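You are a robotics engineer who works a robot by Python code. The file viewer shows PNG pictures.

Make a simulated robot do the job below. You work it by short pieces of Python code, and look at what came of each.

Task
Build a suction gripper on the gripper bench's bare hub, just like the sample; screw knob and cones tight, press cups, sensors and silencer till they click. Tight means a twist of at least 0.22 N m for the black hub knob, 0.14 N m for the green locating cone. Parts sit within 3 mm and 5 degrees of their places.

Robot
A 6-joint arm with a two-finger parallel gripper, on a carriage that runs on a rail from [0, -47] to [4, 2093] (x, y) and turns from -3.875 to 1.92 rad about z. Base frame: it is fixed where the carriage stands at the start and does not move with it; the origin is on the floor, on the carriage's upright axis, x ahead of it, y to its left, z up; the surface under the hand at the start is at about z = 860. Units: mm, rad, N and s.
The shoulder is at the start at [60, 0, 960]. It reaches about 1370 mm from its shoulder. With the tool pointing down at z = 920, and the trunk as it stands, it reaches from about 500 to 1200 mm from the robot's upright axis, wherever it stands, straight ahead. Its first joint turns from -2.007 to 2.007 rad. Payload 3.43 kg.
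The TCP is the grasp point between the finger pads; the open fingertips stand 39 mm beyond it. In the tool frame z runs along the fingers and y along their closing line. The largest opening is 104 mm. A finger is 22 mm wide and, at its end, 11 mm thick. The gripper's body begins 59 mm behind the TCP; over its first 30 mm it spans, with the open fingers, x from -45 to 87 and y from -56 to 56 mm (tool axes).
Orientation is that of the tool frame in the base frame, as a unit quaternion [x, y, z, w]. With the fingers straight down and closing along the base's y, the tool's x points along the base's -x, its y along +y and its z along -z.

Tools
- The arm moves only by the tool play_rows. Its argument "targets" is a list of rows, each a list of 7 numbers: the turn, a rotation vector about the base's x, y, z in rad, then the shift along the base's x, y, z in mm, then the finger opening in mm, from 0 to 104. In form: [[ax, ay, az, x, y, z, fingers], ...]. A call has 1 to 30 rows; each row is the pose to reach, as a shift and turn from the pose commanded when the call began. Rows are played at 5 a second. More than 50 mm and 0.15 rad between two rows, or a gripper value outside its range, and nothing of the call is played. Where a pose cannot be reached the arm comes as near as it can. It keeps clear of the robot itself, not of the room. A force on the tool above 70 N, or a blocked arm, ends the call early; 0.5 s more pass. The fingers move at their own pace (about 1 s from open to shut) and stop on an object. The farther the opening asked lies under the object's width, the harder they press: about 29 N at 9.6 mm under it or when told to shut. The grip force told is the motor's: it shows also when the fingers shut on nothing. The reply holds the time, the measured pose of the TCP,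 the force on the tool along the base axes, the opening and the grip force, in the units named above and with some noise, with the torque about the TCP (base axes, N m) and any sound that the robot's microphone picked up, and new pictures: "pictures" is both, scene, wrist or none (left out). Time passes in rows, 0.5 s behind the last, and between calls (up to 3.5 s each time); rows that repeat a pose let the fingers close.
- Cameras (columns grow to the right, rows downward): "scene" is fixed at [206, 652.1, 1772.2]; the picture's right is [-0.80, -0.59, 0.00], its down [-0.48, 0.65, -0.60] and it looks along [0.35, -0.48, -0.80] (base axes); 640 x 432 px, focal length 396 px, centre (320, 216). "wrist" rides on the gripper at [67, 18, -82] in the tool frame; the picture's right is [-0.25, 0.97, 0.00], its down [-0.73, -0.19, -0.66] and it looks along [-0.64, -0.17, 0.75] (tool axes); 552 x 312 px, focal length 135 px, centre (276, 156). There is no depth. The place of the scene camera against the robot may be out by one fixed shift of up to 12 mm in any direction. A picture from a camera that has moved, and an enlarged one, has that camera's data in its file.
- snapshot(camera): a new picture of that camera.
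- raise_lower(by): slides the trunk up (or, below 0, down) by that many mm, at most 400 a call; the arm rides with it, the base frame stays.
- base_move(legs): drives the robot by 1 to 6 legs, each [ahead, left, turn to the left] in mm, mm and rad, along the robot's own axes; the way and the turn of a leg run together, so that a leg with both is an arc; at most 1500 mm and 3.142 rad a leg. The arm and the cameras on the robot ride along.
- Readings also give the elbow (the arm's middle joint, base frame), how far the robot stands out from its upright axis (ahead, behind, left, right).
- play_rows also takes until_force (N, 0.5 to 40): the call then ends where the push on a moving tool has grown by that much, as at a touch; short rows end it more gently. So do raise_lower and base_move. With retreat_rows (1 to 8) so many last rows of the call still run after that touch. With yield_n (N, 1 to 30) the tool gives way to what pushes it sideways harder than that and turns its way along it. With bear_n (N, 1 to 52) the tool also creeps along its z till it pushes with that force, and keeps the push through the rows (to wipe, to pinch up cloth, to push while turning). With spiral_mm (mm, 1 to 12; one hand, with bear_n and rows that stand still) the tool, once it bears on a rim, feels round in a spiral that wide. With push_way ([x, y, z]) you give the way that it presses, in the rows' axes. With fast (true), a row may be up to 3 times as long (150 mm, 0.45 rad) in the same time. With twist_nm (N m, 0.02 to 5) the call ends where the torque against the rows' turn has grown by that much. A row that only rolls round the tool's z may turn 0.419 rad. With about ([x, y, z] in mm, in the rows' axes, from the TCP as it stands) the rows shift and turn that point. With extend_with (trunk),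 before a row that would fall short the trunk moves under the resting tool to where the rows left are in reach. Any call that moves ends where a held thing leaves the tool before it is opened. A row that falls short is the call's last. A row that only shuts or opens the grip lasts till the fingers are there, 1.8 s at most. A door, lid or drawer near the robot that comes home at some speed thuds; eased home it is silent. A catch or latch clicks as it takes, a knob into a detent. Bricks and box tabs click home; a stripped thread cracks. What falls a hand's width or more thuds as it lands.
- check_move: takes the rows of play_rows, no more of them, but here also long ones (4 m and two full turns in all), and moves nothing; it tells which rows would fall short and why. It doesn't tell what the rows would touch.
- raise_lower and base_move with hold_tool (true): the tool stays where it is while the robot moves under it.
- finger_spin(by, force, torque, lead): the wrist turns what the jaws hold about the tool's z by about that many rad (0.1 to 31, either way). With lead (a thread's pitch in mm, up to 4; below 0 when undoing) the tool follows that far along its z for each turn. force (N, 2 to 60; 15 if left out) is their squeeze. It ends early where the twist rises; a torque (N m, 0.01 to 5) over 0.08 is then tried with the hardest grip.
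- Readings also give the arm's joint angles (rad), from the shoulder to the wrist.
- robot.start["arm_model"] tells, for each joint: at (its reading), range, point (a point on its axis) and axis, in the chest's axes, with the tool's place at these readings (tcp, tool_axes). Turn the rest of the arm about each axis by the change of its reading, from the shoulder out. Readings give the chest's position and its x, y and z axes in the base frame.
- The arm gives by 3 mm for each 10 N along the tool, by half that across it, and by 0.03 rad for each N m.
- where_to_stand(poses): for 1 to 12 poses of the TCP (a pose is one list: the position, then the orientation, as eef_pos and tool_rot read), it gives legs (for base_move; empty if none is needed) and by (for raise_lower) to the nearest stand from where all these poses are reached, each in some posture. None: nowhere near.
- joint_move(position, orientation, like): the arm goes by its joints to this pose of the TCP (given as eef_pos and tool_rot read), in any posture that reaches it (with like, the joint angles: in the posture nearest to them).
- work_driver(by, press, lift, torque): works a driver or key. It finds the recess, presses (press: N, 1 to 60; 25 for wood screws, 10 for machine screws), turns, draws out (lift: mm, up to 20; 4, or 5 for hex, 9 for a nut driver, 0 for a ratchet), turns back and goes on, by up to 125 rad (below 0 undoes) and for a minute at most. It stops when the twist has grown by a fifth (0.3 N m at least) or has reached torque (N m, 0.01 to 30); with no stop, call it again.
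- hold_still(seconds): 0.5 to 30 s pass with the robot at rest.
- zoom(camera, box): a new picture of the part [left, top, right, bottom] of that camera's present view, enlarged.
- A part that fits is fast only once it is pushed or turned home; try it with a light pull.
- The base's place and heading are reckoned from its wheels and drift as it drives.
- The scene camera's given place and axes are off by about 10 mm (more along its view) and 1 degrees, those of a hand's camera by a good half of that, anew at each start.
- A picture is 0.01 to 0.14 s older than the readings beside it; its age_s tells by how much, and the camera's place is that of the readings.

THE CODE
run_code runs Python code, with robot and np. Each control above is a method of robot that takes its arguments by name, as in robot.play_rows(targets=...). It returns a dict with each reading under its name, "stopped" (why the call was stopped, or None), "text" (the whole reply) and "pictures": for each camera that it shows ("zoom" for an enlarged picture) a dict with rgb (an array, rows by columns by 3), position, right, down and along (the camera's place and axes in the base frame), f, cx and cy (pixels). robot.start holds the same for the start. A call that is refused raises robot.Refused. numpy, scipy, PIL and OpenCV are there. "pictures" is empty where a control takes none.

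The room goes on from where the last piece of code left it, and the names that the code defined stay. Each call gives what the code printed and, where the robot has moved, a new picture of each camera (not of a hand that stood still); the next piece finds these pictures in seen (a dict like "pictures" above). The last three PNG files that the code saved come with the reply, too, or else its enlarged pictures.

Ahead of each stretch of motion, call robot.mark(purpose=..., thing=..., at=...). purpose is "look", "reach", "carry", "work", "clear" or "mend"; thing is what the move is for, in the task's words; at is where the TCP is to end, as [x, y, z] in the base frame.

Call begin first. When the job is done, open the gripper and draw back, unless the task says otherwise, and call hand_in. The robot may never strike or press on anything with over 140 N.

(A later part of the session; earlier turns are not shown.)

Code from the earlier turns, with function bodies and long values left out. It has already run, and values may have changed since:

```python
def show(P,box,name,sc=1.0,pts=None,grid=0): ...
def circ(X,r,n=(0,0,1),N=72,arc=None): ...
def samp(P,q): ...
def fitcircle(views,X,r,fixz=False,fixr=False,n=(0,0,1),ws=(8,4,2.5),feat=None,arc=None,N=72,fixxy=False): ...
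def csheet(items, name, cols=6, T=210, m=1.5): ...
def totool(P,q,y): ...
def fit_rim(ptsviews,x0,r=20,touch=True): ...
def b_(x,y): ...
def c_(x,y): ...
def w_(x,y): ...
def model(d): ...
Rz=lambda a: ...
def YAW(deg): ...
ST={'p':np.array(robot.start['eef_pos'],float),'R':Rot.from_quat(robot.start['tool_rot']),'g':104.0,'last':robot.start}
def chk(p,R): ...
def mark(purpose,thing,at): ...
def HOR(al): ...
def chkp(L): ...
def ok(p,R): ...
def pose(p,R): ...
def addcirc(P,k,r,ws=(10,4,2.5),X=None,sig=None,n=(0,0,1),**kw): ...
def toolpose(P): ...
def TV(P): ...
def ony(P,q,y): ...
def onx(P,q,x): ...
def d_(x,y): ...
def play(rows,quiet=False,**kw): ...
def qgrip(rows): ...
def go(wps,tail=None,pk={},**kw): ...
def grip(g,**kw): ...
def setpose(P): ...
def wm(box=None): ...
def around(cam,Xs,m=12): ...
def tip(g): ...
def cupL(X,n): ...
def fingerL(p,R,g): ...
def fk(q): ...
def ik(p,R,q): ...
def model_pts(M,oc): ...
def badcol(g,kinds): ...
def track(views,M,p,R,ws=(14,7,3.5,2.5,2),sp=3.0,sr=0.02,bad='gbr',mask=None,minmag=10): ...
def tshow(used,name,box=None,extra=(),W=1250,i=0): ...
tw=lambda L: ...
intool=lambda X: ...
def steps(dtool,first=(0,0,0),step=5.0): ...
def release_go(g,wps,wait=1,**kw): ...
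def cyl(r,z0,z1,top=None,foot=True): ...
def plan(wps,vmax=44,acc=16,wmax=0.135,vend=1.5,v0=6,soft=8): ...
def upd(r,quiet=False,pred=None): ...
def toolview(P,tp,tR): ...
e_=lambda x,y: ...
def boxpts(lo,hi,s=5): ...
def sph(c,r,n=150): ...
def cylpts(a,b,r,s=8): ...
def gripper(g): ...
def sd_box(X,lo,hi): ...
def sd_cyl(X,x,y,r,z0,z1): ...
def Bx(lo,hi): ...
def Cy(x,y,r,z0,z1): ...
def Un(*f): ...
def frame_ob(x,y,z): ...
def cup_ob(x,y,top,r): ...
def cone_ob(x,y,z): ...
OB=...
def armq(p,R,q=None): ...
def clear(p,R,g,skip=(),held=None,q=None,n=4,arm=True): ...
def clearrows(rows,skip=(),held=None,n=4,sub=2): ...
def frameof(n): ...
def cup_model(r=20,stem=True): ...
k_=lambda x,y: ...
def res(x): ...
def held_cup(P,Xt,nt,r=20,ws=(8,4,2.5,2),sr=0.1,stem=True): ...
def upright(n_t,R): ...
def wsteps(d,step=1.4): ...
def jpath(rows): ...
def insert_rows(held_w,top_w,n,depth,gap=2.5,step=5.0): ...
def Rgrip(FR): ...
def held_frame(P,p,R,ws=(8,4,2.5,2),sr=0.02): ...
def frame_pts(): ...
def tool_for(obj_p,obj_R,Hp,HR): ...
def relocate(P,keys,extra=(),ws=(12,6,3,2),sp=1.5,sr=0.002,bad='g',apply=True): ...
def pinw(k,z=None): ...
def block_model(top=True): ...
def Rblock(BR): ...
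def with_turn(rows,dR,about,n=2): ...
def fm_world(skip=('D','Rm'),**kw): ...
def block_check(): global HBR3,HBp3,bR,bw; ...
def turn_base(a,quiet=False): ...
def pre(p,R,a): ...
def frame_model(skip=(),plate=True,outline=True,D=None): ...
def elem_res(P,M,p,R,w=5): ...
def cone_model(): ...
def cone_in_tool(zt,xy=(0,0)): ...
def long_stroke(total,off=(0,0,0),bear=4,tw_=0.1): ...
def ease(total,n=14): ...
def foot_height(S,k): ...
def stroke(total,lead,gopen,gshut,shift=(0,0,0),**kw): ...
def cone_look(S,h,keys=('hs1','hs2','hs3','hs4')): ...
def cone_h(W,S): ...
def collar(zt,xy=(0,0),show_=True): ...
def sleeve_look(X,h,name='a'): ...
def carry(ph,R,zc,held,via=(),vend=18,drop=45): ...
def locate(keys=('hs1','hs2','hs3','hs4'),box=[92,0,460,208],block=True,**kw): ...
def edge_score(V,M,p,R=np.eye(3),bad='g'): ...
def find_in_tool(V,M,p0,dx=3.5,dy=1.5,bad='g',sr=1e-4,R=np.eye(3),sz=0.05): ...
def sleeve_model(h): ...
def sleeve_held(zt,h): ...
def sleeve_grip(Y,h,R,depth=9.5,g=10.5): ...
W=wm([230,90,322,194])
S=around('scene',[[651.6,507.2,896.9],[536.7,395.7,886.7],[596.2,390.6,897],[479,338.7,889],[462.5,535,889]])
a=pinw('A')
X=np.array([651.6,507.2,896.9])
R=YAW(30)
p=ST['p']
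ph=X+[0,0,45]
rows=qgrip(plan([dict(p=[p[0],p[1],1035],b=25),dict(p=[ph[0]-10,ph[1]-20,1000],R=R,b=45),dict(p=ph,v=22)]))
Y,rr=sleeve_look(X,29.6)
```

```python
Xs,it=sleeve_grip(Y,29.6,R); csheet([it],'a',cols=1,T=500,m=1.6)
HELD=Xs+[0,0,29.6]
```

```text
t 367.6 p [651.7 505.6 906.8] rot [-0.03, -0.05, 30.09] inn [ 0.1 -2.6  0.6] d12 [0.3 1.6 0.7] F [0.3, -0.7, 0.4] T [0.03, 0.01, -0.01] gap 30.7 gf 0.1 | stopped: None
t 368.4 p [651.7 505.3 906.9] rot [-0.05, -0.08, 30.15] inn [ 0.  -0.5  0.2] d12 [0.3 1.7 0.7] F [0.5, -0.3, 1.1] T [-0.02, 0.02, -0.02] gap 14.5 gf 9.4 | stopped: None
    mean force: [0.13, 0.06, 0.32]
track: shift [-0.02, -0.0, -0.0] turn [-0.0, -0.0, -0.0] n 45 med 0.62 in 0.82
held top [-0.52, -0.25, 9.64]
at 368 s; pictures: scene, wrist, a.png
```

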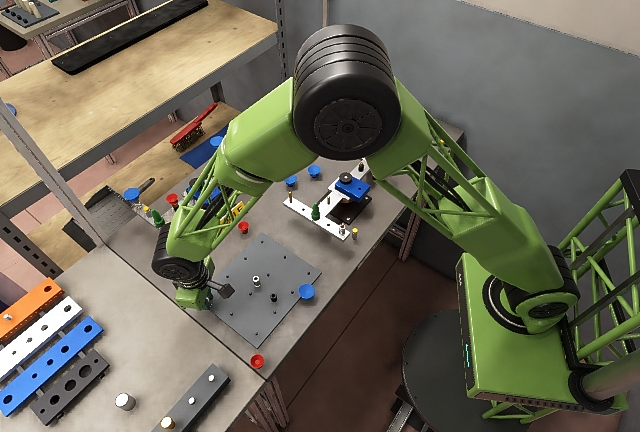

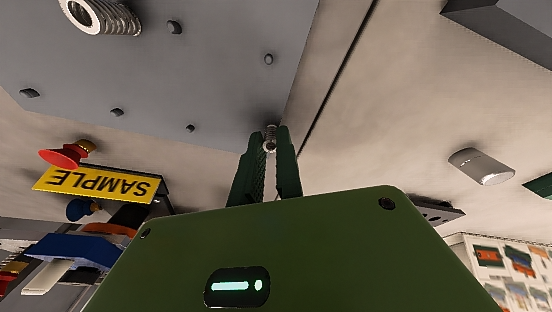

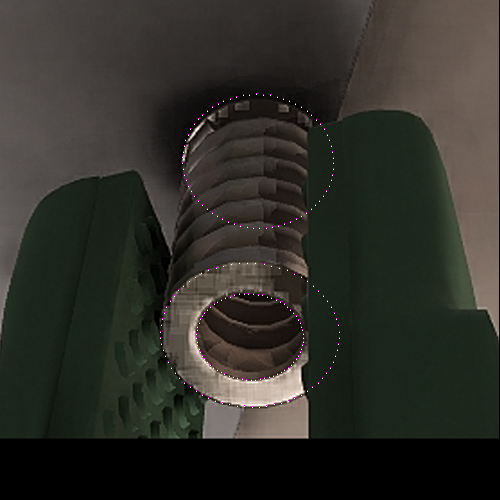

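```python
del OB['spr4']
top=pinw('B'); R=YAW(30); ph=top+[0,0,5]-R.apply(HELD)
mark('carry','spring',ph-[0,0,43])
held=cylpts(Xs,HELD,7.7)
r=carry(ph,R,1000,held,drop=22)
W,u=locate()
top=pinw('B');print('pin top in tool',intool(top),'HELD',HELD)
V=TV(wm([230,104,322,156]));p_,_,_=find_in_tool(V,sleeve_model(29.6),Xs);print(p_)
csheet([('',W,[circ(top-[0,0,40],3.9),circ(top-[0,0,3],3.9),circ(tw(HELD),7.68)])],'a',cols=1,T=600,m=2)
tshow(u,'b') if False else None
```

```text
14 [(5.0, 'frame', 'held', 14), (6.9, 'tray', 'held', 1), (14.6, 'table', 'held', 1), (60.0, 'coneP', 'fingers', 14), (86.5, 'sample top', 'body', 2)] every row is in reach
t 371.7 p [ 661.1  172.1 1016.9] rot [0.01, 0.07, 29.91] inn [ 0.6 -0.7 -0.6] d12 [ 0.5 -0.7 -0.2] F [0.4, 0.0, 0.6] T [0.01, -0.02, 0.0] gap 14.5 gf 9.0 | stopped: None
track: shift [-0.3, 0.18, 0.34] turn [0.04, -0.15, 0.3] n 239 med 0.26 in 0.95
tool at [ 661.4  171.9 1016.6]
pin top in tool [-0.3  0.7 43.4] HELD [-0.5 -0.3 39.2]
track: shift [-0.03, 0.08, -0.0] turn [-0.0, -0.0, 0.0] n 47 med 0.48 in 0.79
[-0.6 -0.2  9.6]
at 372 s; pictures: scene, wrist, a.png
```

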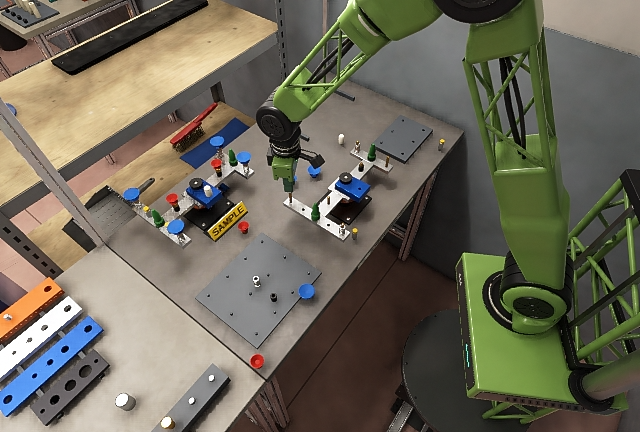

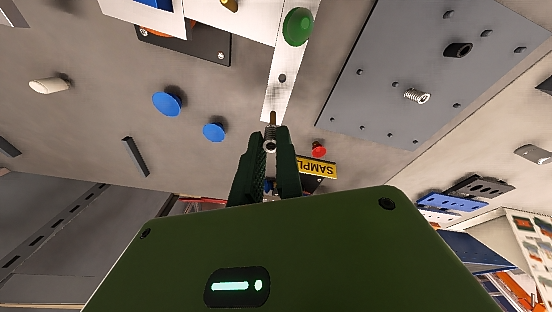

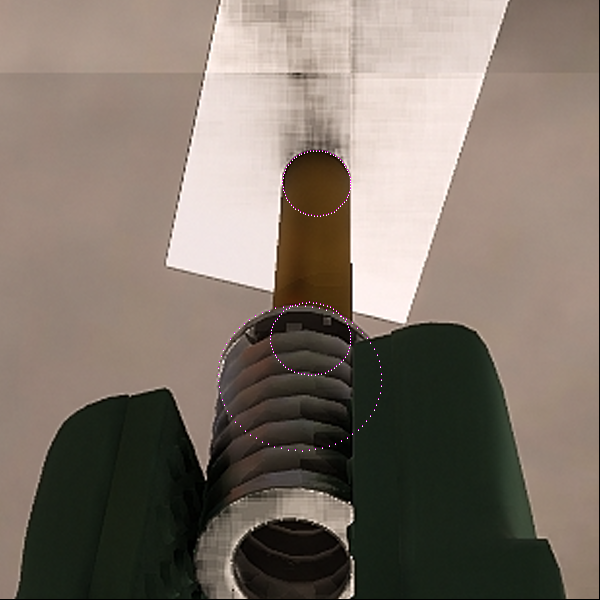

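```python
r=play(insert_rows(tw(HELD),top,[0,0,1],39),until_force=7)
print('bottom z',tw(HELD))
if r['stopped'] is None or tw(HELD)[2]<935.5:
    mark('clear','spring',ST['p']); r=grip(31)
W=wm([230,90,322,194]);show(W,[230*6,90*6,322*6,194*6],'a');
```

```text
t 374.2 p [660.9 173.6 973.4] rot [0.02, 0.22, 29.66] inn [ 0.2  1.2 -0. ] d12 [ 0.6 -0.9 -0.3] F [-0.7, 0.3, -1.3] T [0.01, -0.01, 0.01] gap 14.5 gf 8.8 | stopped: None
bottom z [661.3 173.6 934.2]
t 374.7 p [660.9 173.6 973.4] rot [0.02, 0.22, 29.69] inn [ 0.1  0.1 -0.2] d12 [ 0.6 -0.9 -0.4] F [0.8, 0.2, 0.5] T [0.01, -0.01, 0.01] gap 31.2 gf 0.1 | stopped: None
    mean force: [0.01, 0.13, -0.32]
at 375 s; pictures: scene, wrist, a.png
```

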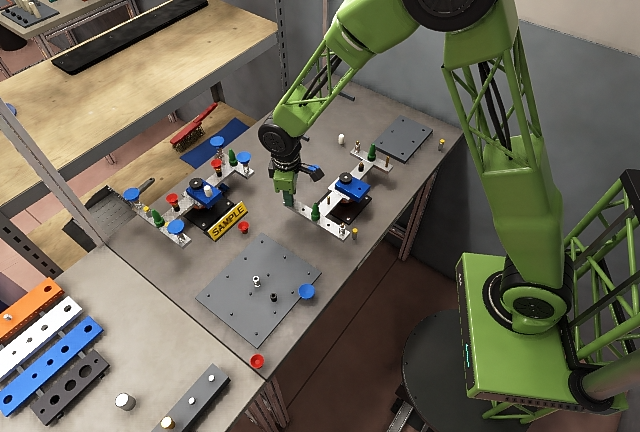

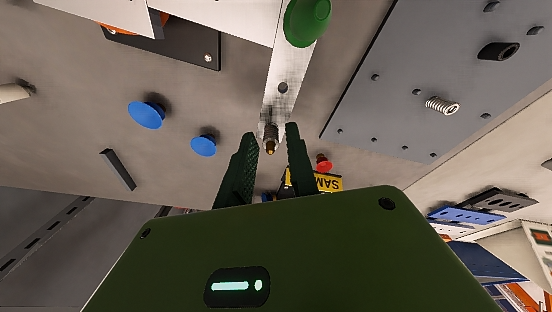

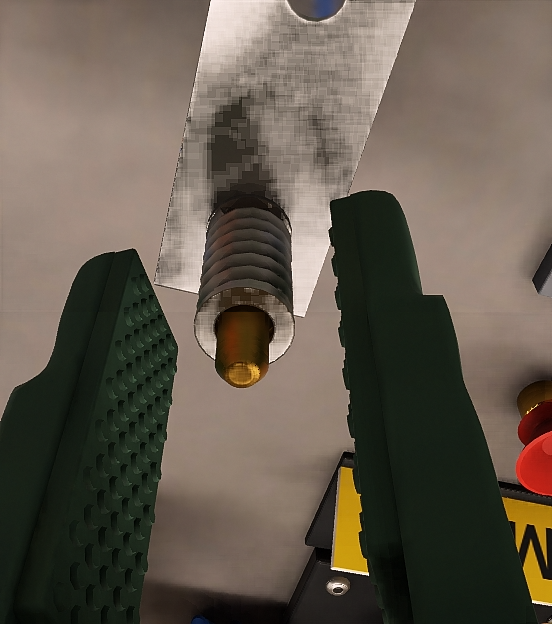

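```python
SKIP=('D','Rm','A','B'); a=pinw('B'); OB['sprB']=Cy(a[0],a[1],7.7,933,963)
X=np.array([536.7,395.7,886.7]); R=YAW(30); p=ST['p']
ph=X+[0,0,45]
rows=qgrip(plan([dict(p=[p[0],p[1],1025],b=20),dict(p=[ph[0]+5,ph[1]-10,985],R=R,b=40),dict(p=ph,v=22)]))
c=clearrows(rows,skip=('sprB',),n=6);t=robot.check_move(targets=rows)['text'][:200];print(len(rows),c,t)
assert c[0][0]>5 and 'every row' in t
mark('reach','spacer',X+[0,0,9.5]); r=play(rows)
Y,rr=sleeve_look(X,19.7)
```

```text
12 [(10.7, 'frame', 'fingers', 2), (19.2, 'spa2', 'fingers', 12), (32.0, 'spr3', 'fingers', 12), (38.6, 'tray', 'fingers', 12), (46.3, 'table', 'fingers', 12), (49.8, 'cupC', 'fingers', 12)] every row is in reach
t 377.5 p [538.  396.6 931.7] rot [0.03, -0.05, 30.09] inn [ 1.6  1.1 -0. ] d12 [ 0.4  0.4 -0.7] F [0.4, -0.2, 0.5] T [0.0, -0.01, 0.02] gap 31.2 gf 0.1 | stopped: None
found [535.5 395.7 886.7] r 7.84 e 0.07 in tool [ 2.6  0.4 45. ]
at 378 s; pictures: scene, wrist, a.png
```

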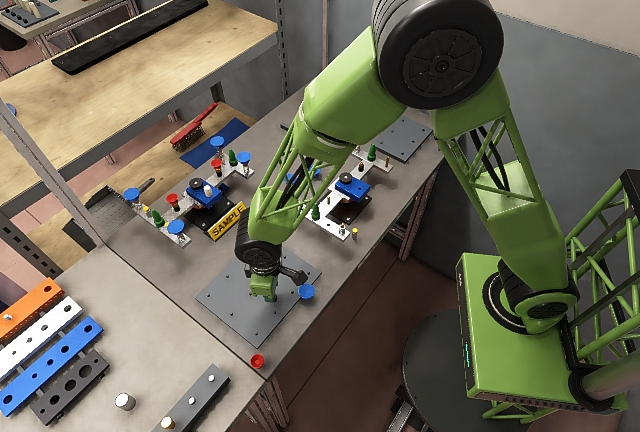

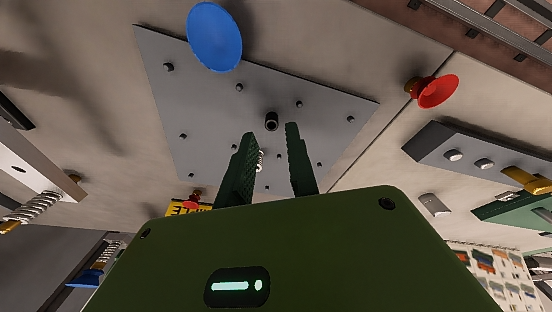

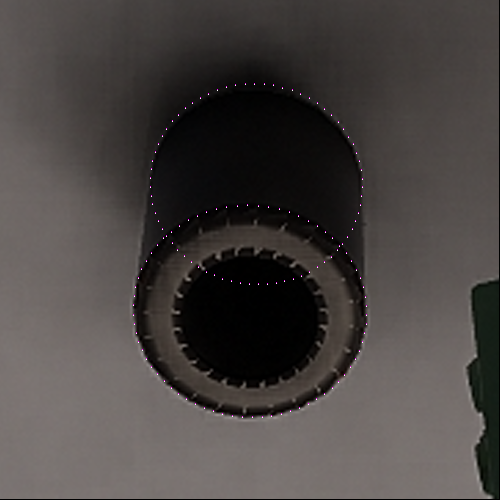

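```python
Xs,it=sleeve_grip(Y,19.7,R,depth=11); csheet([it],'a',cols=1,T=500,m=1.6)
HELD=Xs+[0,0,19.7]
```

```text
t 378.6 p [535.9 395.2 897.8] rot [-0.0, -0.07, 30.09] inn [ 0.5 -0.6  0.1] d12 [0.7 0.9 1.8] F [-0.6, -0.6, -0.3] T [-0.01, -0.01, 0.01] gap 31.2 gf 0.1 | stopped: None
t 379.4 p [536.  395.4 898. ] rot [-0.0, -0.12, 30.15] inn [0.3 0.4 0.4] d12 [0.6 0.9 1.8] F [0.3, -0.3, -1.2] T [-0.02, 0.0, 0.01] gap 15.3 gf 12.5 | stopped: None
    mean force: [-0.19, 0.04, 0.08]
track: shift [0.01, 0.24, -0.0] turn [0.0, 0.0, -0.0] n 23 med 0.39 in 0.87
held top [0.76, 0.49, 10.86]
at 379 s; pictures: scene, wrist, a.png
```

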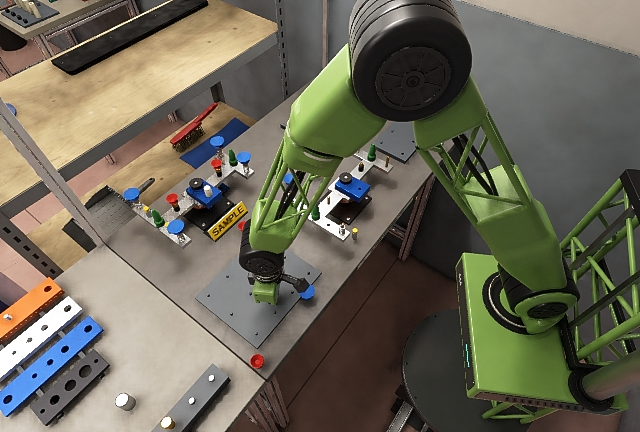

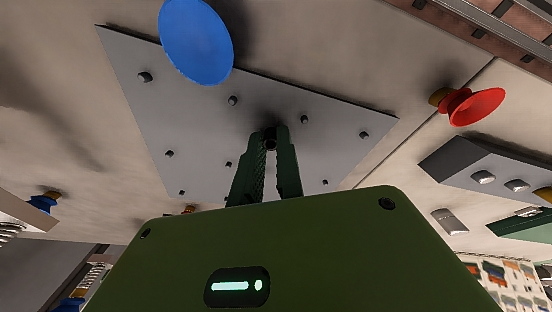

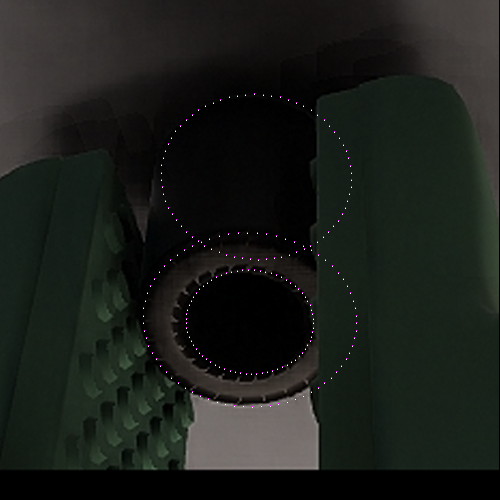

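```python
del OB['spa2']
Xs[1]=0.05;HELD=Xs+[0,0,19.7]
top=pinw('Rp'); R=YAW(30); ph=top+[0,0,5]-R.apply(HELD)
mark('carry','spacer',ph-[0,0,34])
held=cylpts(Xs,HELD,7.7)
r=carry(ph,R,1042,held,drop=40)
W,u=locate()
top=pinw('Rp');print('pin top in tool',intool(top),'HELD',HELD)
Vw=wm([230,104,322,156]);V=TV(Vw);p_,_,_=find_in_tool(V,sleeve_model(19.7),Xs);print(p_)
csheet([('',W,[circ(top-[0,0,30],3.9),circ(top-[0,0,3],3.9),circ(tw(HELD),7.68),circ(tw(Xs),7.68)])],'a',cols=1,T=600,m=1.6)
```

```text
14 [(5.0, 'frame', 'held', 14), (6.8, 'tray', 'held', 1), (14.5, 'table', 'held', 1), (19.7, 'coneP', 'held', 9), (33.3, 'spr3', 'fingers', 1)] every row is in reach
t 382.7 p [575.7 115.4 999.2] rot [0.06, 0.07, 30.04] inn [-1.  -1.3  0.5] d12 [ 0.  -1.2  0.5] F [-0.4, -0.9, -1.0] T [-0.01, -0.01, -0.02] gap 15.3 gf 12.6 | stopped: None
track: shift [-0.48, 0.22, 0.71] turn [0.06, -0.05, 0.04] n 358 med 0.29 in 0.88
tool at [576.2 115.2 998.4]
pin top in tool [-0.2  0.9 35.3] HELD [ 0.8  0.1 30.6]
track: shift [-0.04, -0.44, 0.0] turn [-0.0, -0.0, 0.0] n 31 med 0.32 in 0.84
[ 0.7 -0.1 10.9]
at 383 s; pictures: scene, wrist, a.png
```

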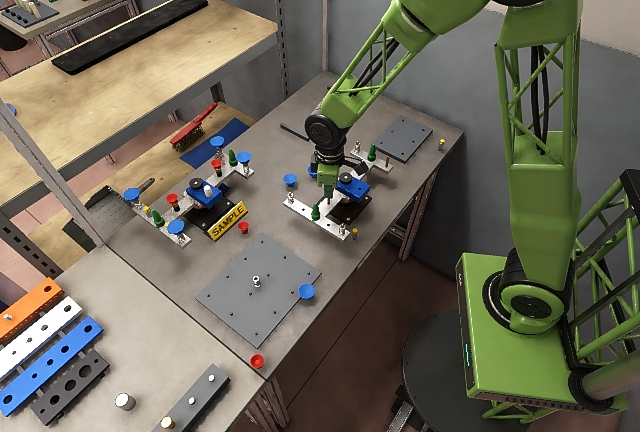

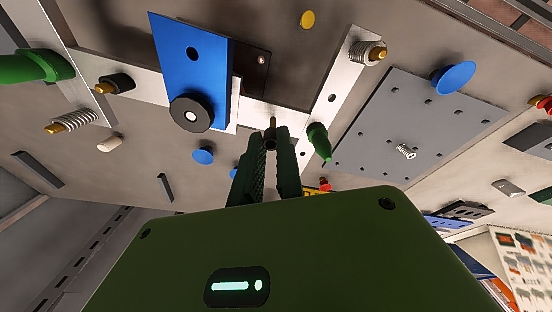

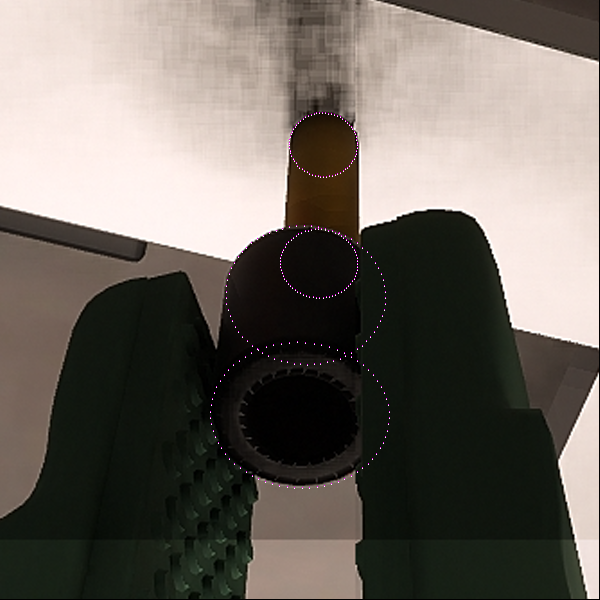

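```python
HELD=p_+[0,0,19.7]
r=play(insert_rows(tw(HELD),top,[0,0,1],29),until_force=7)
print('bottom z',tw(HELD))
if r['stopped'] is None or tw(HELD)[2]<935.5:
    mark('clear','spacer',ST['p']); r=grip(31)
W=wm([230,90,322,194]);show(W,[230*6,90*6,322*6,194*6],'a');
```

```text
t 384.7 p [576.6 117.3 964.5] rot [0.07, 0.19, 30.05] inn [ 0.2  1.  -0.4] d12 [-0.1 -0.5  1.5] F [1.0, -1.4, 0.6] T [0.0, 0.06, -0.05] gap 15.3 gf 13.3 | stopped: None
bottom z [576.  116.8 933.9]
t 385.5 p [576.6 117.4 964.5] rot [0.1, 0.22, 30.09] inn [-0.1  0.2 -0. ] d12 [-0.  -0.4  1.5] F [0.1, -0.5, -0.1] T [0.01, 0.0, -0.01] gap 30.7 gf 0.1 | stopped: None
    mean force: [-0.28, -0.11, -0.03]
at 386 s; pictures: scene, wrist, a.png
```

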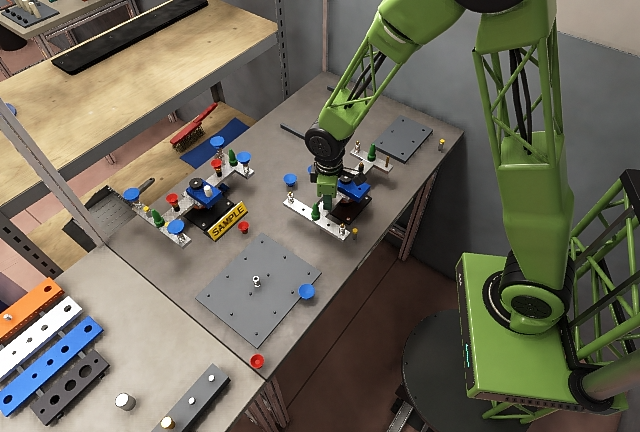

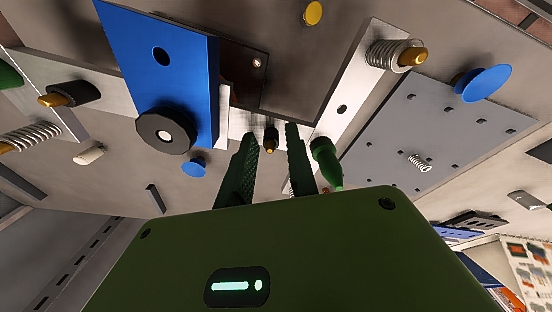

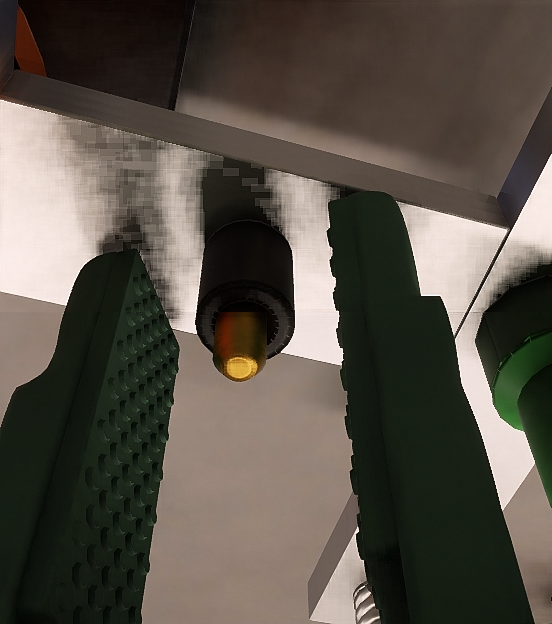

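```python
SKIP=('D','Rm','A','B','Rp'); a=pinw('Rp'); OB['spaP']=Cy(a[0],a[1],7.7,933,953)
items=[];CUP={}
for k,X,r_ in [('cupC',[479,338.7,889.5],20),('red2',[462.5,535,889.5],15)]:
    X=np.array(X);Wc=around('wrist',circ(X,r_+5));Sc=around('scene',circ(X,r_+5))
    Y,rr,e=fitcircle([Sc],X,r_,fixz=True,ws=(14,8,4,2.5));print(k,'scene',Y,rr,e)
    Y2,rr2,e=fitcircle([Wc],Y,r_,fixz=True,ws=(20,10,4,2.5));print(k,'wrist',Y2,rr2,e)
    CUP[k]=Y;items+=[(k,Sc,[circ(Y,rr)]),(k,Wc,[circ(Y2,rr2),circ(Y2-[0,0,30],8)])]
csheet(items,'a',cols=4,T=300)
for k,yaw in [('cupC',30),('red2',30),('red2',45)]:
    p=CUP[k]+[0,0,17];rv=(YAW(yaw)*ST['R'].inv()).as_rotvec()
    print(k,robot.check_move(targets=[[0,0,0,0,0,80,31],[*rv,*(p+[0,0,60]-ST['p']),50],[*rv,*(p-ST['p']),50]])['text'][:400])
```

```text
cupC scene [478.6 338.8 889.5] 19.949724441814922 0.015868828550647203
cupC wrist [478.9 338.7 889.5] 19.860488359815616 0.23563489881120503
Traceback (most recent call last):
  File "code121", line 4, in <module>
    X=np.array(X);Wc=around('wrist',circ(X,r_+5));Sc=around('scene',circ(X,r_+5))
                     ~~~~~~^^^^^^^^^^^^^^^^^^^^^^
  File "code27", line 57, in around
    P=wm(box) if cam=='wrist' else mosaic('scene',box); P['box']=np.array(box)*6; return P
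      ~~^^^^^
  File "code27", line 50, in wm
    def wm(box=None): return setpose(mosaic('wrist',box))
                                     ~~~~~~^^^^^^^^^^^^^
  File "code7", line 26, in mosaic
    return dict(rgb=out,position=np.array(meta['position']),right=np.array(meta['right']),down=np.array(meta['down']),along=np.array(meta['along']),f=f*S,cx=cx*S,cy=cy*S,cam=cam)
                                          ^^^^
UnboundLocalError: cannot access local variable 'meta' where it is not associated with a value
at 386 s; pictures: 1490_zoom.png, 1491_zoom.png, 1492_zoom.png
```

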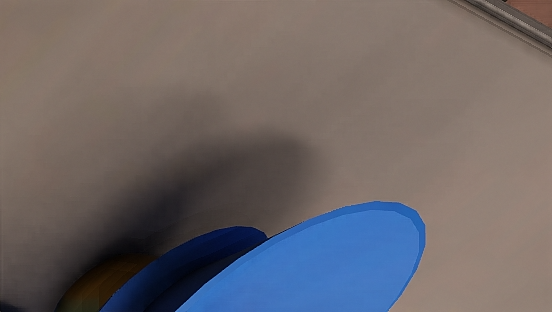

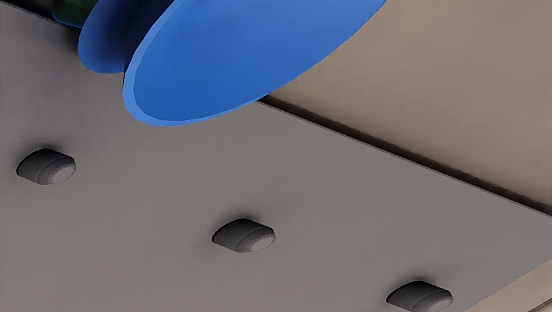

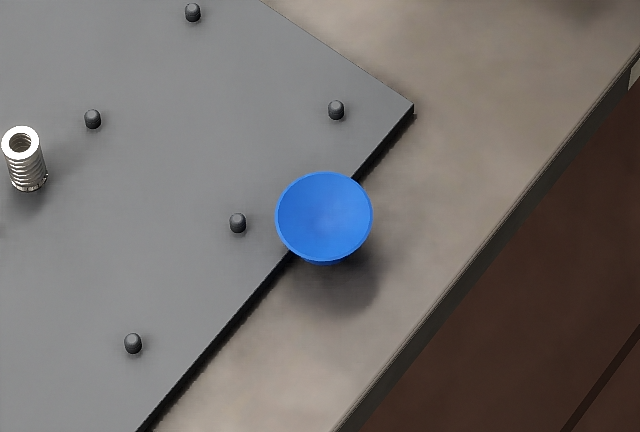

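```python
X=np.array([462.5,535,889.5]);Sc=around('scene',circ(X,20));Y,rr,e=fitcircle([Sc],X,15,fixz=True,ws=(14,8,4,2.5));print(Y,rr,e);CUP['red2']=Y
csheet([('',Sc,[circ(Y,rr),circ(Y-[0,0,30],8)])],'a',cols=1,T=400)
for k,yaw in [('cupC',30),('red2',30),('red2',45)]:
    p=CUP[k]+[0,0,17];rv=(YAW(yaw)*ST['R'].inv()).as_rotvec()
    print(k,robot.check_move(targets=[[0,0,0,0,0,80,31],[*rv,*(p+[0,0,60]-ST['p']),50],[*rv,*(p-ST['p']),50]])['text'][:400])
```

```text
[462.4 535.4 889.5] 14.914607625241029 0.18522062206741324
cupC every row is in reach
red2 would fall short: row 3 (row 3: the arm would meet the robot's body; short by 12.0 mm and 0.0 rad; the last pose is in reach with the trunk moved by 250.0 mm; with extend_with the robot looks for a place from which the rows are in reach)
red2 would fall short: row 3 (row 3: the arm would meet the robot's body; short by 9.0 mm and 0.0 rad; another posture of the arm reaches the last pose; with extend_with the robot looks for a place from which the rows are in reach)
at 386 s; pictures: scene, wrist, a.png
```

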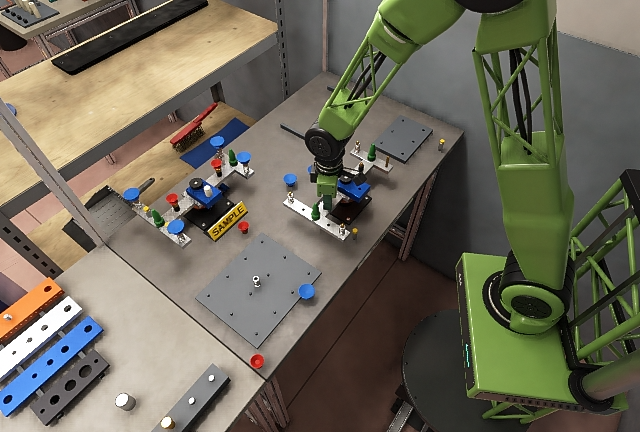

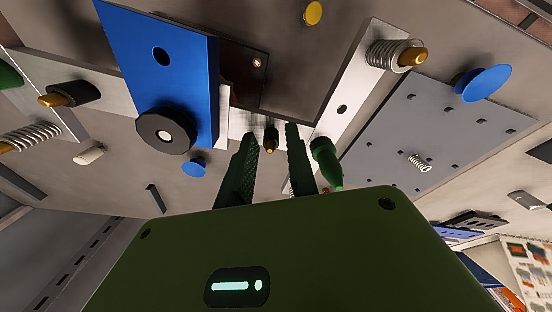

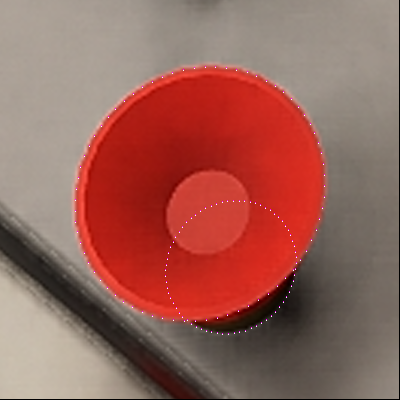

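```python
X=np.array([478.8,338.7,889.5]); R=YAW(30); p=ST['p']
ph=X+[0,0,42]
rows=qgrip(plan([dict(p=[p[0],p[1],1036],b=25),dict(p=[ph[0]+20,ph[1]-60,1025],R=R,g=54,b=40),dict(p=ph+[0,0,35],b=18),dict(p=ph,v=20)]))
c=clearrows(rows,skip=('spaP',),n=6);t=robot.check_move(targets=rows)['text'][:200];print(len(rows),c,t)
assert c[0][0]>5 and 'every row' in t
mark('reach','blue cup',X+[0,0,17.5]); r=play(rows)
def cup_look(X,r_,name='a'):
    W=around('wrist',np.vstack([circ(X,r_+4),circ(X-[0,0,30],10)]))
    Y,rr,e=fitcircle([W],X,r_,fixz=True,ws=(20,10,4,2.5));print('found',Y,'r',round(rr,2),'e',round(e,2),'in tool',intool(Y))
    csheet([('',W,[circ(Y,rr),circ(Y-[0,0,30],8)])],name,cols=1,T=500,m=1.5);return Y,rr
Y,rr=cup_look(X,20)
```

```text
12 [(11.2, 'frame', 'fingers', 1), (12.1, 'coneP', 'fingers', 5), (13.8, 'cupC', 'fingers', 12), (21.1, 'block', 'fingers', 1), (25.9, 'hub', 'fingers', 1), (28.2, 'knob', 'fingers', 1)] every row is in reach
t 388.2 p [476.7 338.8 931.4] rot [-0.03, 0.01, 30.04] inn [-2.6  0.1 -0.1] d12 [0.  1.  0.7] F [0.4, 0.5, 0.1] T [0.0, 0.02, 0.03] gap 53.7 gf 0.1 | stopped: None
found [479.  338.8 889.5] r 19.98 e 0.2 in tool [-2.  -1.1 41.9]
at 388 s; pictures: scene, wrist, a.png
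```

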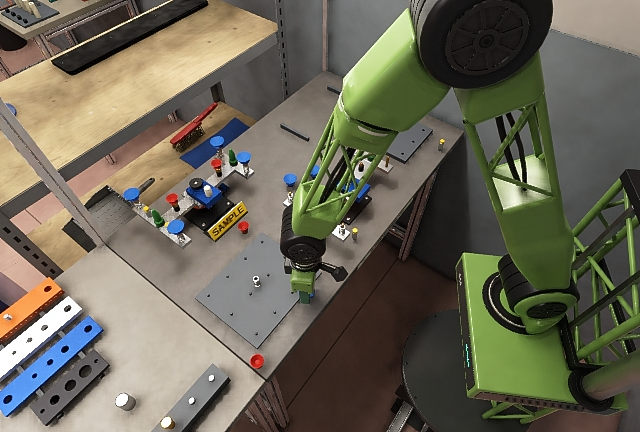

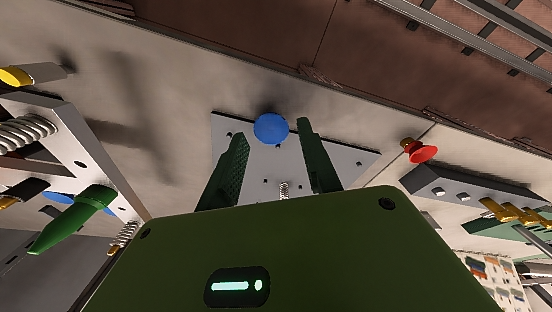

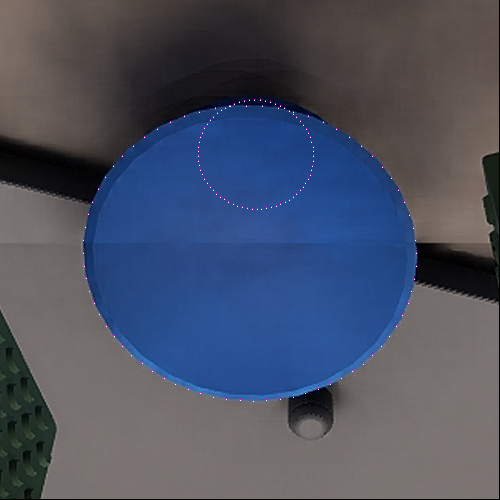

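```python
r=go([dict(p=Y+[0,0,30],R=R,b=4,v=12),dict(p=Y+[0,0,17.5],g=48,v=10)])
Y,rr=cup_look(Y,20)
```

```text
t 389.3 p [480.8 339.3 906.2] rot [-0.01, -0.04, 29.96] inn [ 2.6  0.8 -1.2] d12 [ 0.  -0.3 -0.3] F [0.4, 0.9, -0.7] T [-0.03, 0.02, -0.05] gap 47.6 gf 0.1 | stopped: None
found [477.5 338.  889.5] r 19.83 e 0.22 in tool [ 3.5  0.5 16.7]
at 389 s; pictures: scene, wrist, a.png
```

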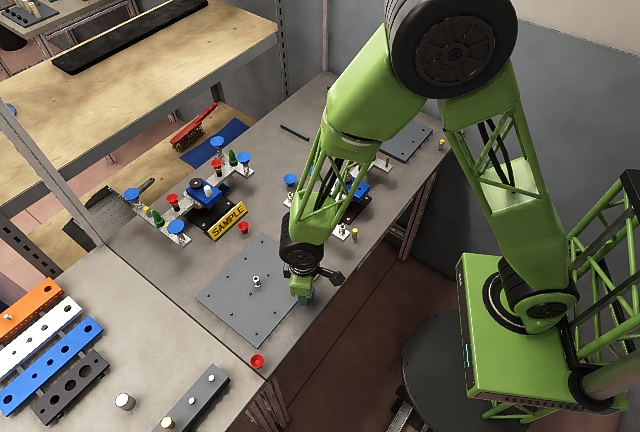

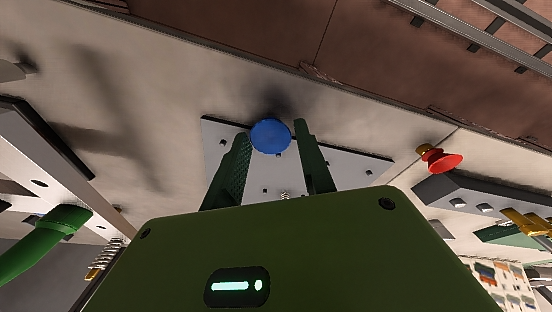

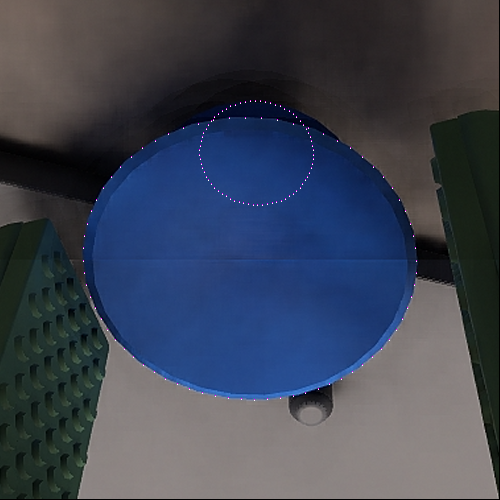

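```python
r=grip(37)
def cup_held(Xt,r_,name='a',nt=np.array([0,0,-1.])):
    Vw=wm([230,104,322,156] if False else [230,104,322,208]);V=TV(Vw)
    p,rr,e=fitcircle([V],Xt,r_,fixr=True,ws=(6,3,2));print('rim (flat, r fixed)',np.round(p,2).tolist(),round(e,2))
    q,n,u=held_cup(Vw,p,nt,r_,stem=False);print('rim',np.round(q,2).tolist(),'n',np.round(n,3).tolist())
    csheet([('',V,[circ(q,r_,n),circ(q-n*16,r_*.7,n),circ(q-n*30,8,n)])],name,cols=1,T=500,m=1.5)
    return p,q,n
p_,q_,n_=cup_held(np.array([2.9,0,17.6]),19.9)
```

```text
t 389.9 p [481.  339.3 906.2] rot [-0.02, -0.09, 29.93] inn [ 0.6  0.  -0. ] d12 [ 0.1 -0.3 -0.2] F [-0.1, -0.2, -0.5] T [0.02, 0.01, 0.0] gap 39.8 gf 6.9 | stopped: None
    mean force: [0.05, -0.17, 0.26]
rim (flat, r fixed) [3.22, -0.0, 16.99] 0.2
track: shift [0.26, 0.09, -0.36] turn [-0.6, -0.19, -0.0] n 51 med 0.21 in 1.0
rim [3.48, 0.09, 16.62] n [0.003, -0.01, -1.0]
at 390 s; pictures: scene, wrist, a.png
```

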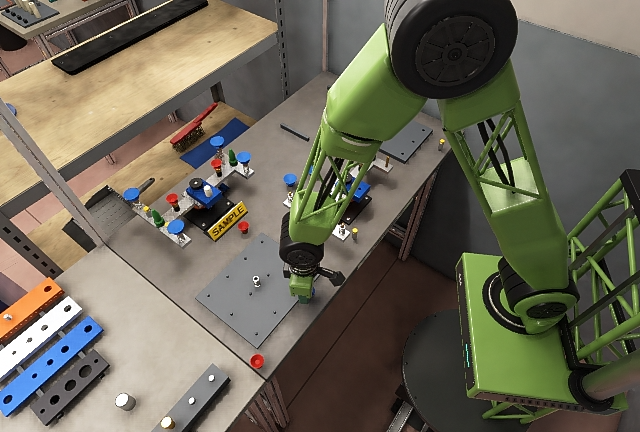

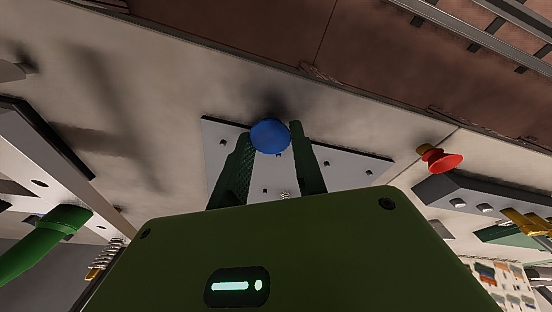

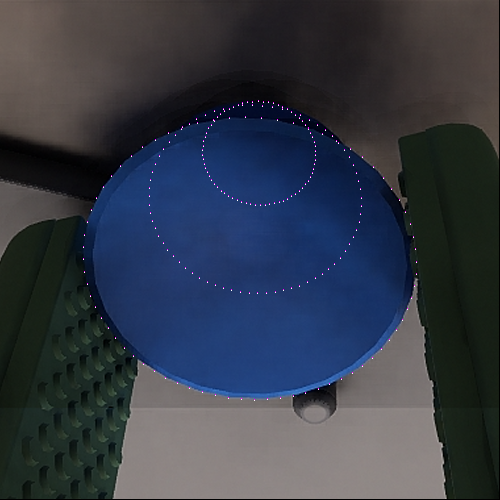

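```python
del OB['cupC']
Xs=np.array([3.3,0.0,16.9]);HELD=Xs+[0,0,30]
def cuppts(Xs,r_): return np.vstack([cylpts(Xs,Xs+[0,0,4],r_),cylpts(Xs+[0,0,4],Xs+[0,0,21],r_*.72),cylpts(Xs+[0,0,21],Xs+[0,0,30],8)])
top=pinw('A'); R=YAW(30); ph=top+[0,0,5]-R.apply(HELD)
mark('carry','blue cup',ph-[0,0,14])
r=carry(ph,R,1010,cuppts(Xs,20),drop=20)
W,u=locate()
top=pinw('A');print('pin top in tool',intool(top),'HELD',HELD)
p_,q_,n_=cup_held(Xs,19.9,'b')
csheet([('',W,[circ(top-[0,0,40],7.7),circ(top-[0,0,10.4],7.7),circ(top-[0,0,3],3.9),circ(tw(HELD),8),circ(tw(Xs),20)])],'a',cols=1,T=700,m=1.3)
```

```text
10 [(-0.2, 'tray', 'held', 1), (5.0, 'frame', 'held', 10), (6.4, 'table', 'held', 1), (15.2, 'sprA', 'held', 10), (54.8, 'coneP', 'fingers', 10)] every row is in reach
Traceback (most recent call last):
  File "code126", line 6, in <module>
    r=carry(ph,R,1010,cuppts(Xs,20),drop=20)
  File "code105", line 13, in carry
    assert 'every row' in t and c[0][0]>2.0
           ^^^^^^^^^^^^^^^^^^^^^^^^^^^^^^^^
AssertionError
at 390 s; pictures: scene, wrist
```

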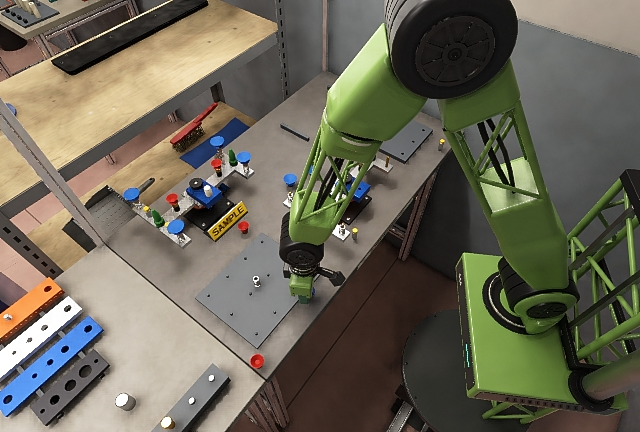

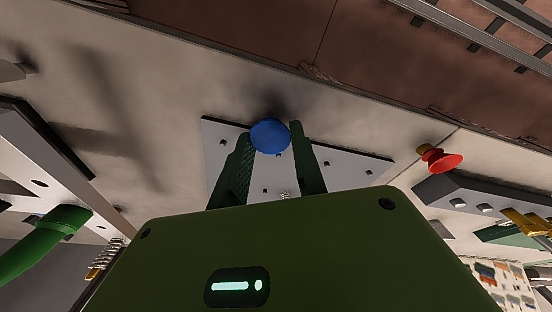

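```python
def carry(ph,R,zc,held,via=(),vend=18,drop=45,skip=(),lift=(0,0),run=True,**kw):
    p=ST['p']
    rows=qgrip(plan([dict(p=[p[0]+lift[0],p[1]+lift[1],zc],b=min(70,max(10,zc-p[2]-30)))]+list(via)+[dict(p=[ph[0],ph[1],max(zc,ph[2]+drop)],R=R,b=max(8,min(35,max(zc,ph[2]+drop)-ph[2]-18))),dict(p=ph,v=vend)],**kw))
    c=clearrows(rows,held=held,n=5,skip=skip);t=robot.check_move(targets=rows)['text'];print(len(rows),c,t[:150])
    assert 'every row' in t and c[0][0]>2.0
    return play(rows) if run else rows
r=carry(ph,R,1015,cuppts(Xs,20),drop=22,skip=('tray',),lift=(-6,0))
W,u=locate()
top=pinw('A');print('pin top in tool',intool(top),'HELD',HELD)
p_,q_,n_=cup_held(Xs,19.9,'b')
csheet([('',W,[circ(top-[0,0,40],7.7),circ(top-[0,0,10.4],7.7),circ(top-[0,0,3],3.9),circ(tw(HELD),8),circ(tw(Xs),20)])],'a',cols=1,T=700,m=1.3)
```

```text
10 [(5.0, 'frame', 'held', 10), (6.5, 'table', 'held', 1), (15.2, 'sprA', 'held', 10), (54.8, 'coneP', 'fingers', 10), (76.2, 'spaP', 'fingers', 10)] every row is in reach
t 392.3 p [ 492.5  174.6 1025.8] rot [0.01, -0.06, 29.96] inn [-2.  -0.8  0.9] d12 [-0.7 -0.1  0.5] F [0.2, 0.0, -0.3] T [0.0, 0.02, -0.01] gap 39.8 gf 6.7 | stopped: None
track: shift [-0.16, -0.66, 1.4] turn [0.02, 0.33, 0.19] n 268 med 0.26 in 0.9
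tool at [ 492.6  175.3 1024.4]
pin top in tool [ 2.4 -0.6 51.2] HELD [ 3.3  0.  46.9]
rim (flat, r fixed) [3.14, 0.0, 17.07] 0.17
track: shift [0.23, 0.08, -0.31] turn [-0.68, -0.19, 0.0] n 40 med 0.23 in 0.97
rim [3.37, 0.08, 16.76] n [0.003, -0.012, -1.0]
at 392 s; pictures: scene, wrist, b.png, a.png
```

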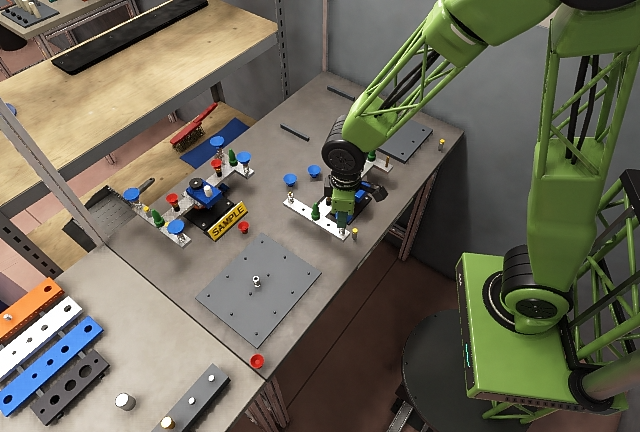

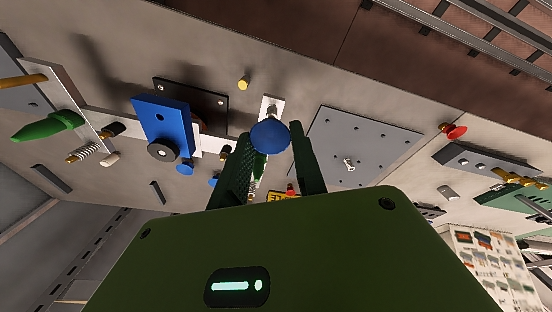

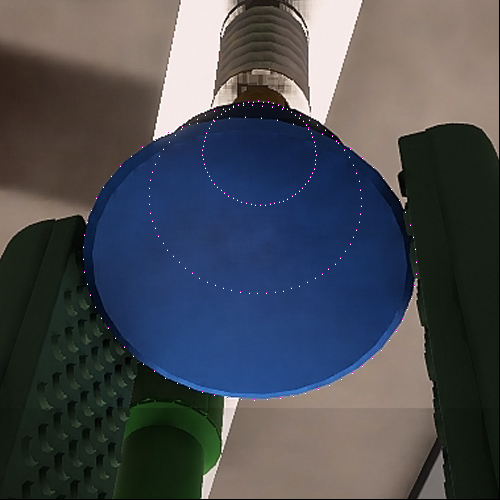

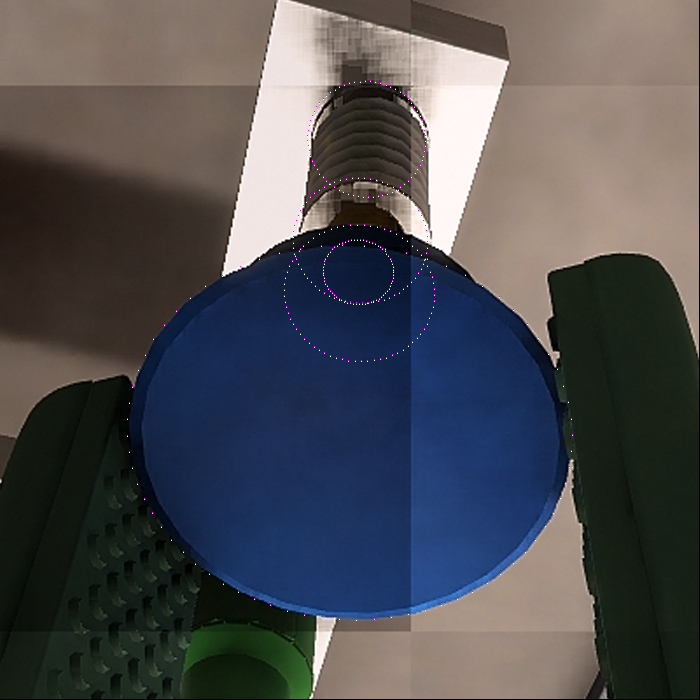

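```python
HELD=np.array([3.2,0.15,47.0])
r=play(insert_rows(tw(HELD),top,[0,0,1],10.5,gap=2.0,step=2.0),until_force=4)
print('bottom',tw(HELD),'depth',top[2]-tw(HELD)[2]);print(r['text'])
p_,q_,n_=cup_held(Xs,19.9,'b')
```

```text
t 394.6 p [ 493.3  174.7 1011. ] rot [-0.05, -0.32, 29.8] inn [-0.9 -0.6  3. ] d12 [ 1.4 -0.3 -0.4] F [-0.3, 0.9, 0.3] T [0.04, 0.0, 0.02] gap 39.8 gf 6.6 | stopped: None
bottom [490.7 173.3 964. ] depth 9.195533940140763
time_s: 394.6
eef_pos: [493.5, 174.3, 1012.5]
tool_rot: [-0.257, 0.967, 0.0, 0.001]
contact_force: [-0.3, 0.9, 0.3]
torque: [0.04, 0.0, 0.02]
finger_gap: 39.8
grasp_force: 6.6
joint angles: [0.204, 0.25, 0.0, 2.426, 0.002, 0.463, -0.206]
elbow: [256.8, 96.2, 1614.6]
joints allow a turn about the tool's z of: [3.142, -2.793]
trunk travel left (down, up): [-575.0, 415.0]
robot x, y, heading: [-4.1, -0.1, 0.521]
stands out: [1276.0, 260.0, 2081.0, 307.0]
chest position: [1.1, 0.6, 959.9]
chest axes: [[0.8677, 0.4971, 0.0], [-0.4971, 0.8677, 0.0], [0.0, 0.0, 1.0]]
rim (flat, r fixed) [3.13, 0.0, 17.08] 0.2
track: shift [0.27, 0.08, -0.39] turn [-0.5, -0.16, 0.0] n 48 med 0.25 in 0.98
rim [3.4, 0.08, 16.69] n [0.003, -0.009, -1.0]
at 395 s; pictures: scene, wrist, b.png
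```

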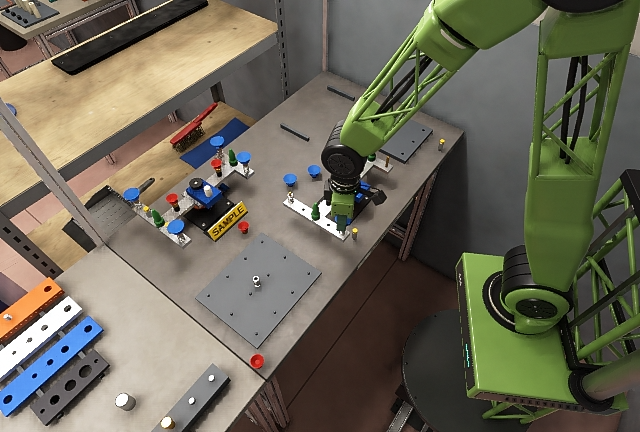

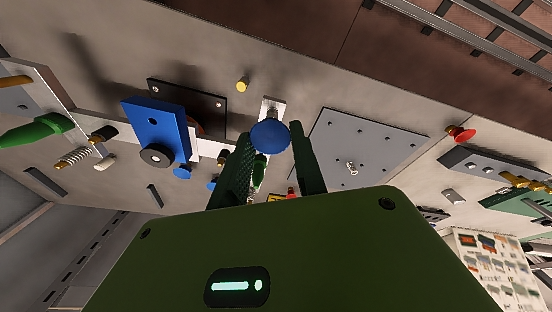

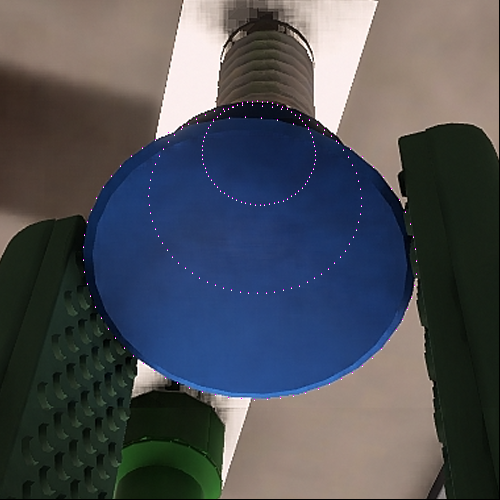

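```python
W,u=locate()
print('bottom',tw(HELD),'depth',top[2]-tw(HELD)[2],'rim',tw(Xs))
Sc=around('scene',[top+[0,0,40],top-[0,0,40],top+[30,30,0],top-[30,30,0]]);show(Sc,Sc['box'],'a',1.3);
```

```text
track: shift [-0.45, -0.05, -0.36] turn [0.02, 0.1, 0.06] n 253 med 0.27 in 0.89
tool at [ 493.8  174.8 1011.4]
bottom [491.3 173.4 964.4] depth 8.83556259697059 rim [491.  173.2 994.5]
at 395 s; pictures: a.png
```

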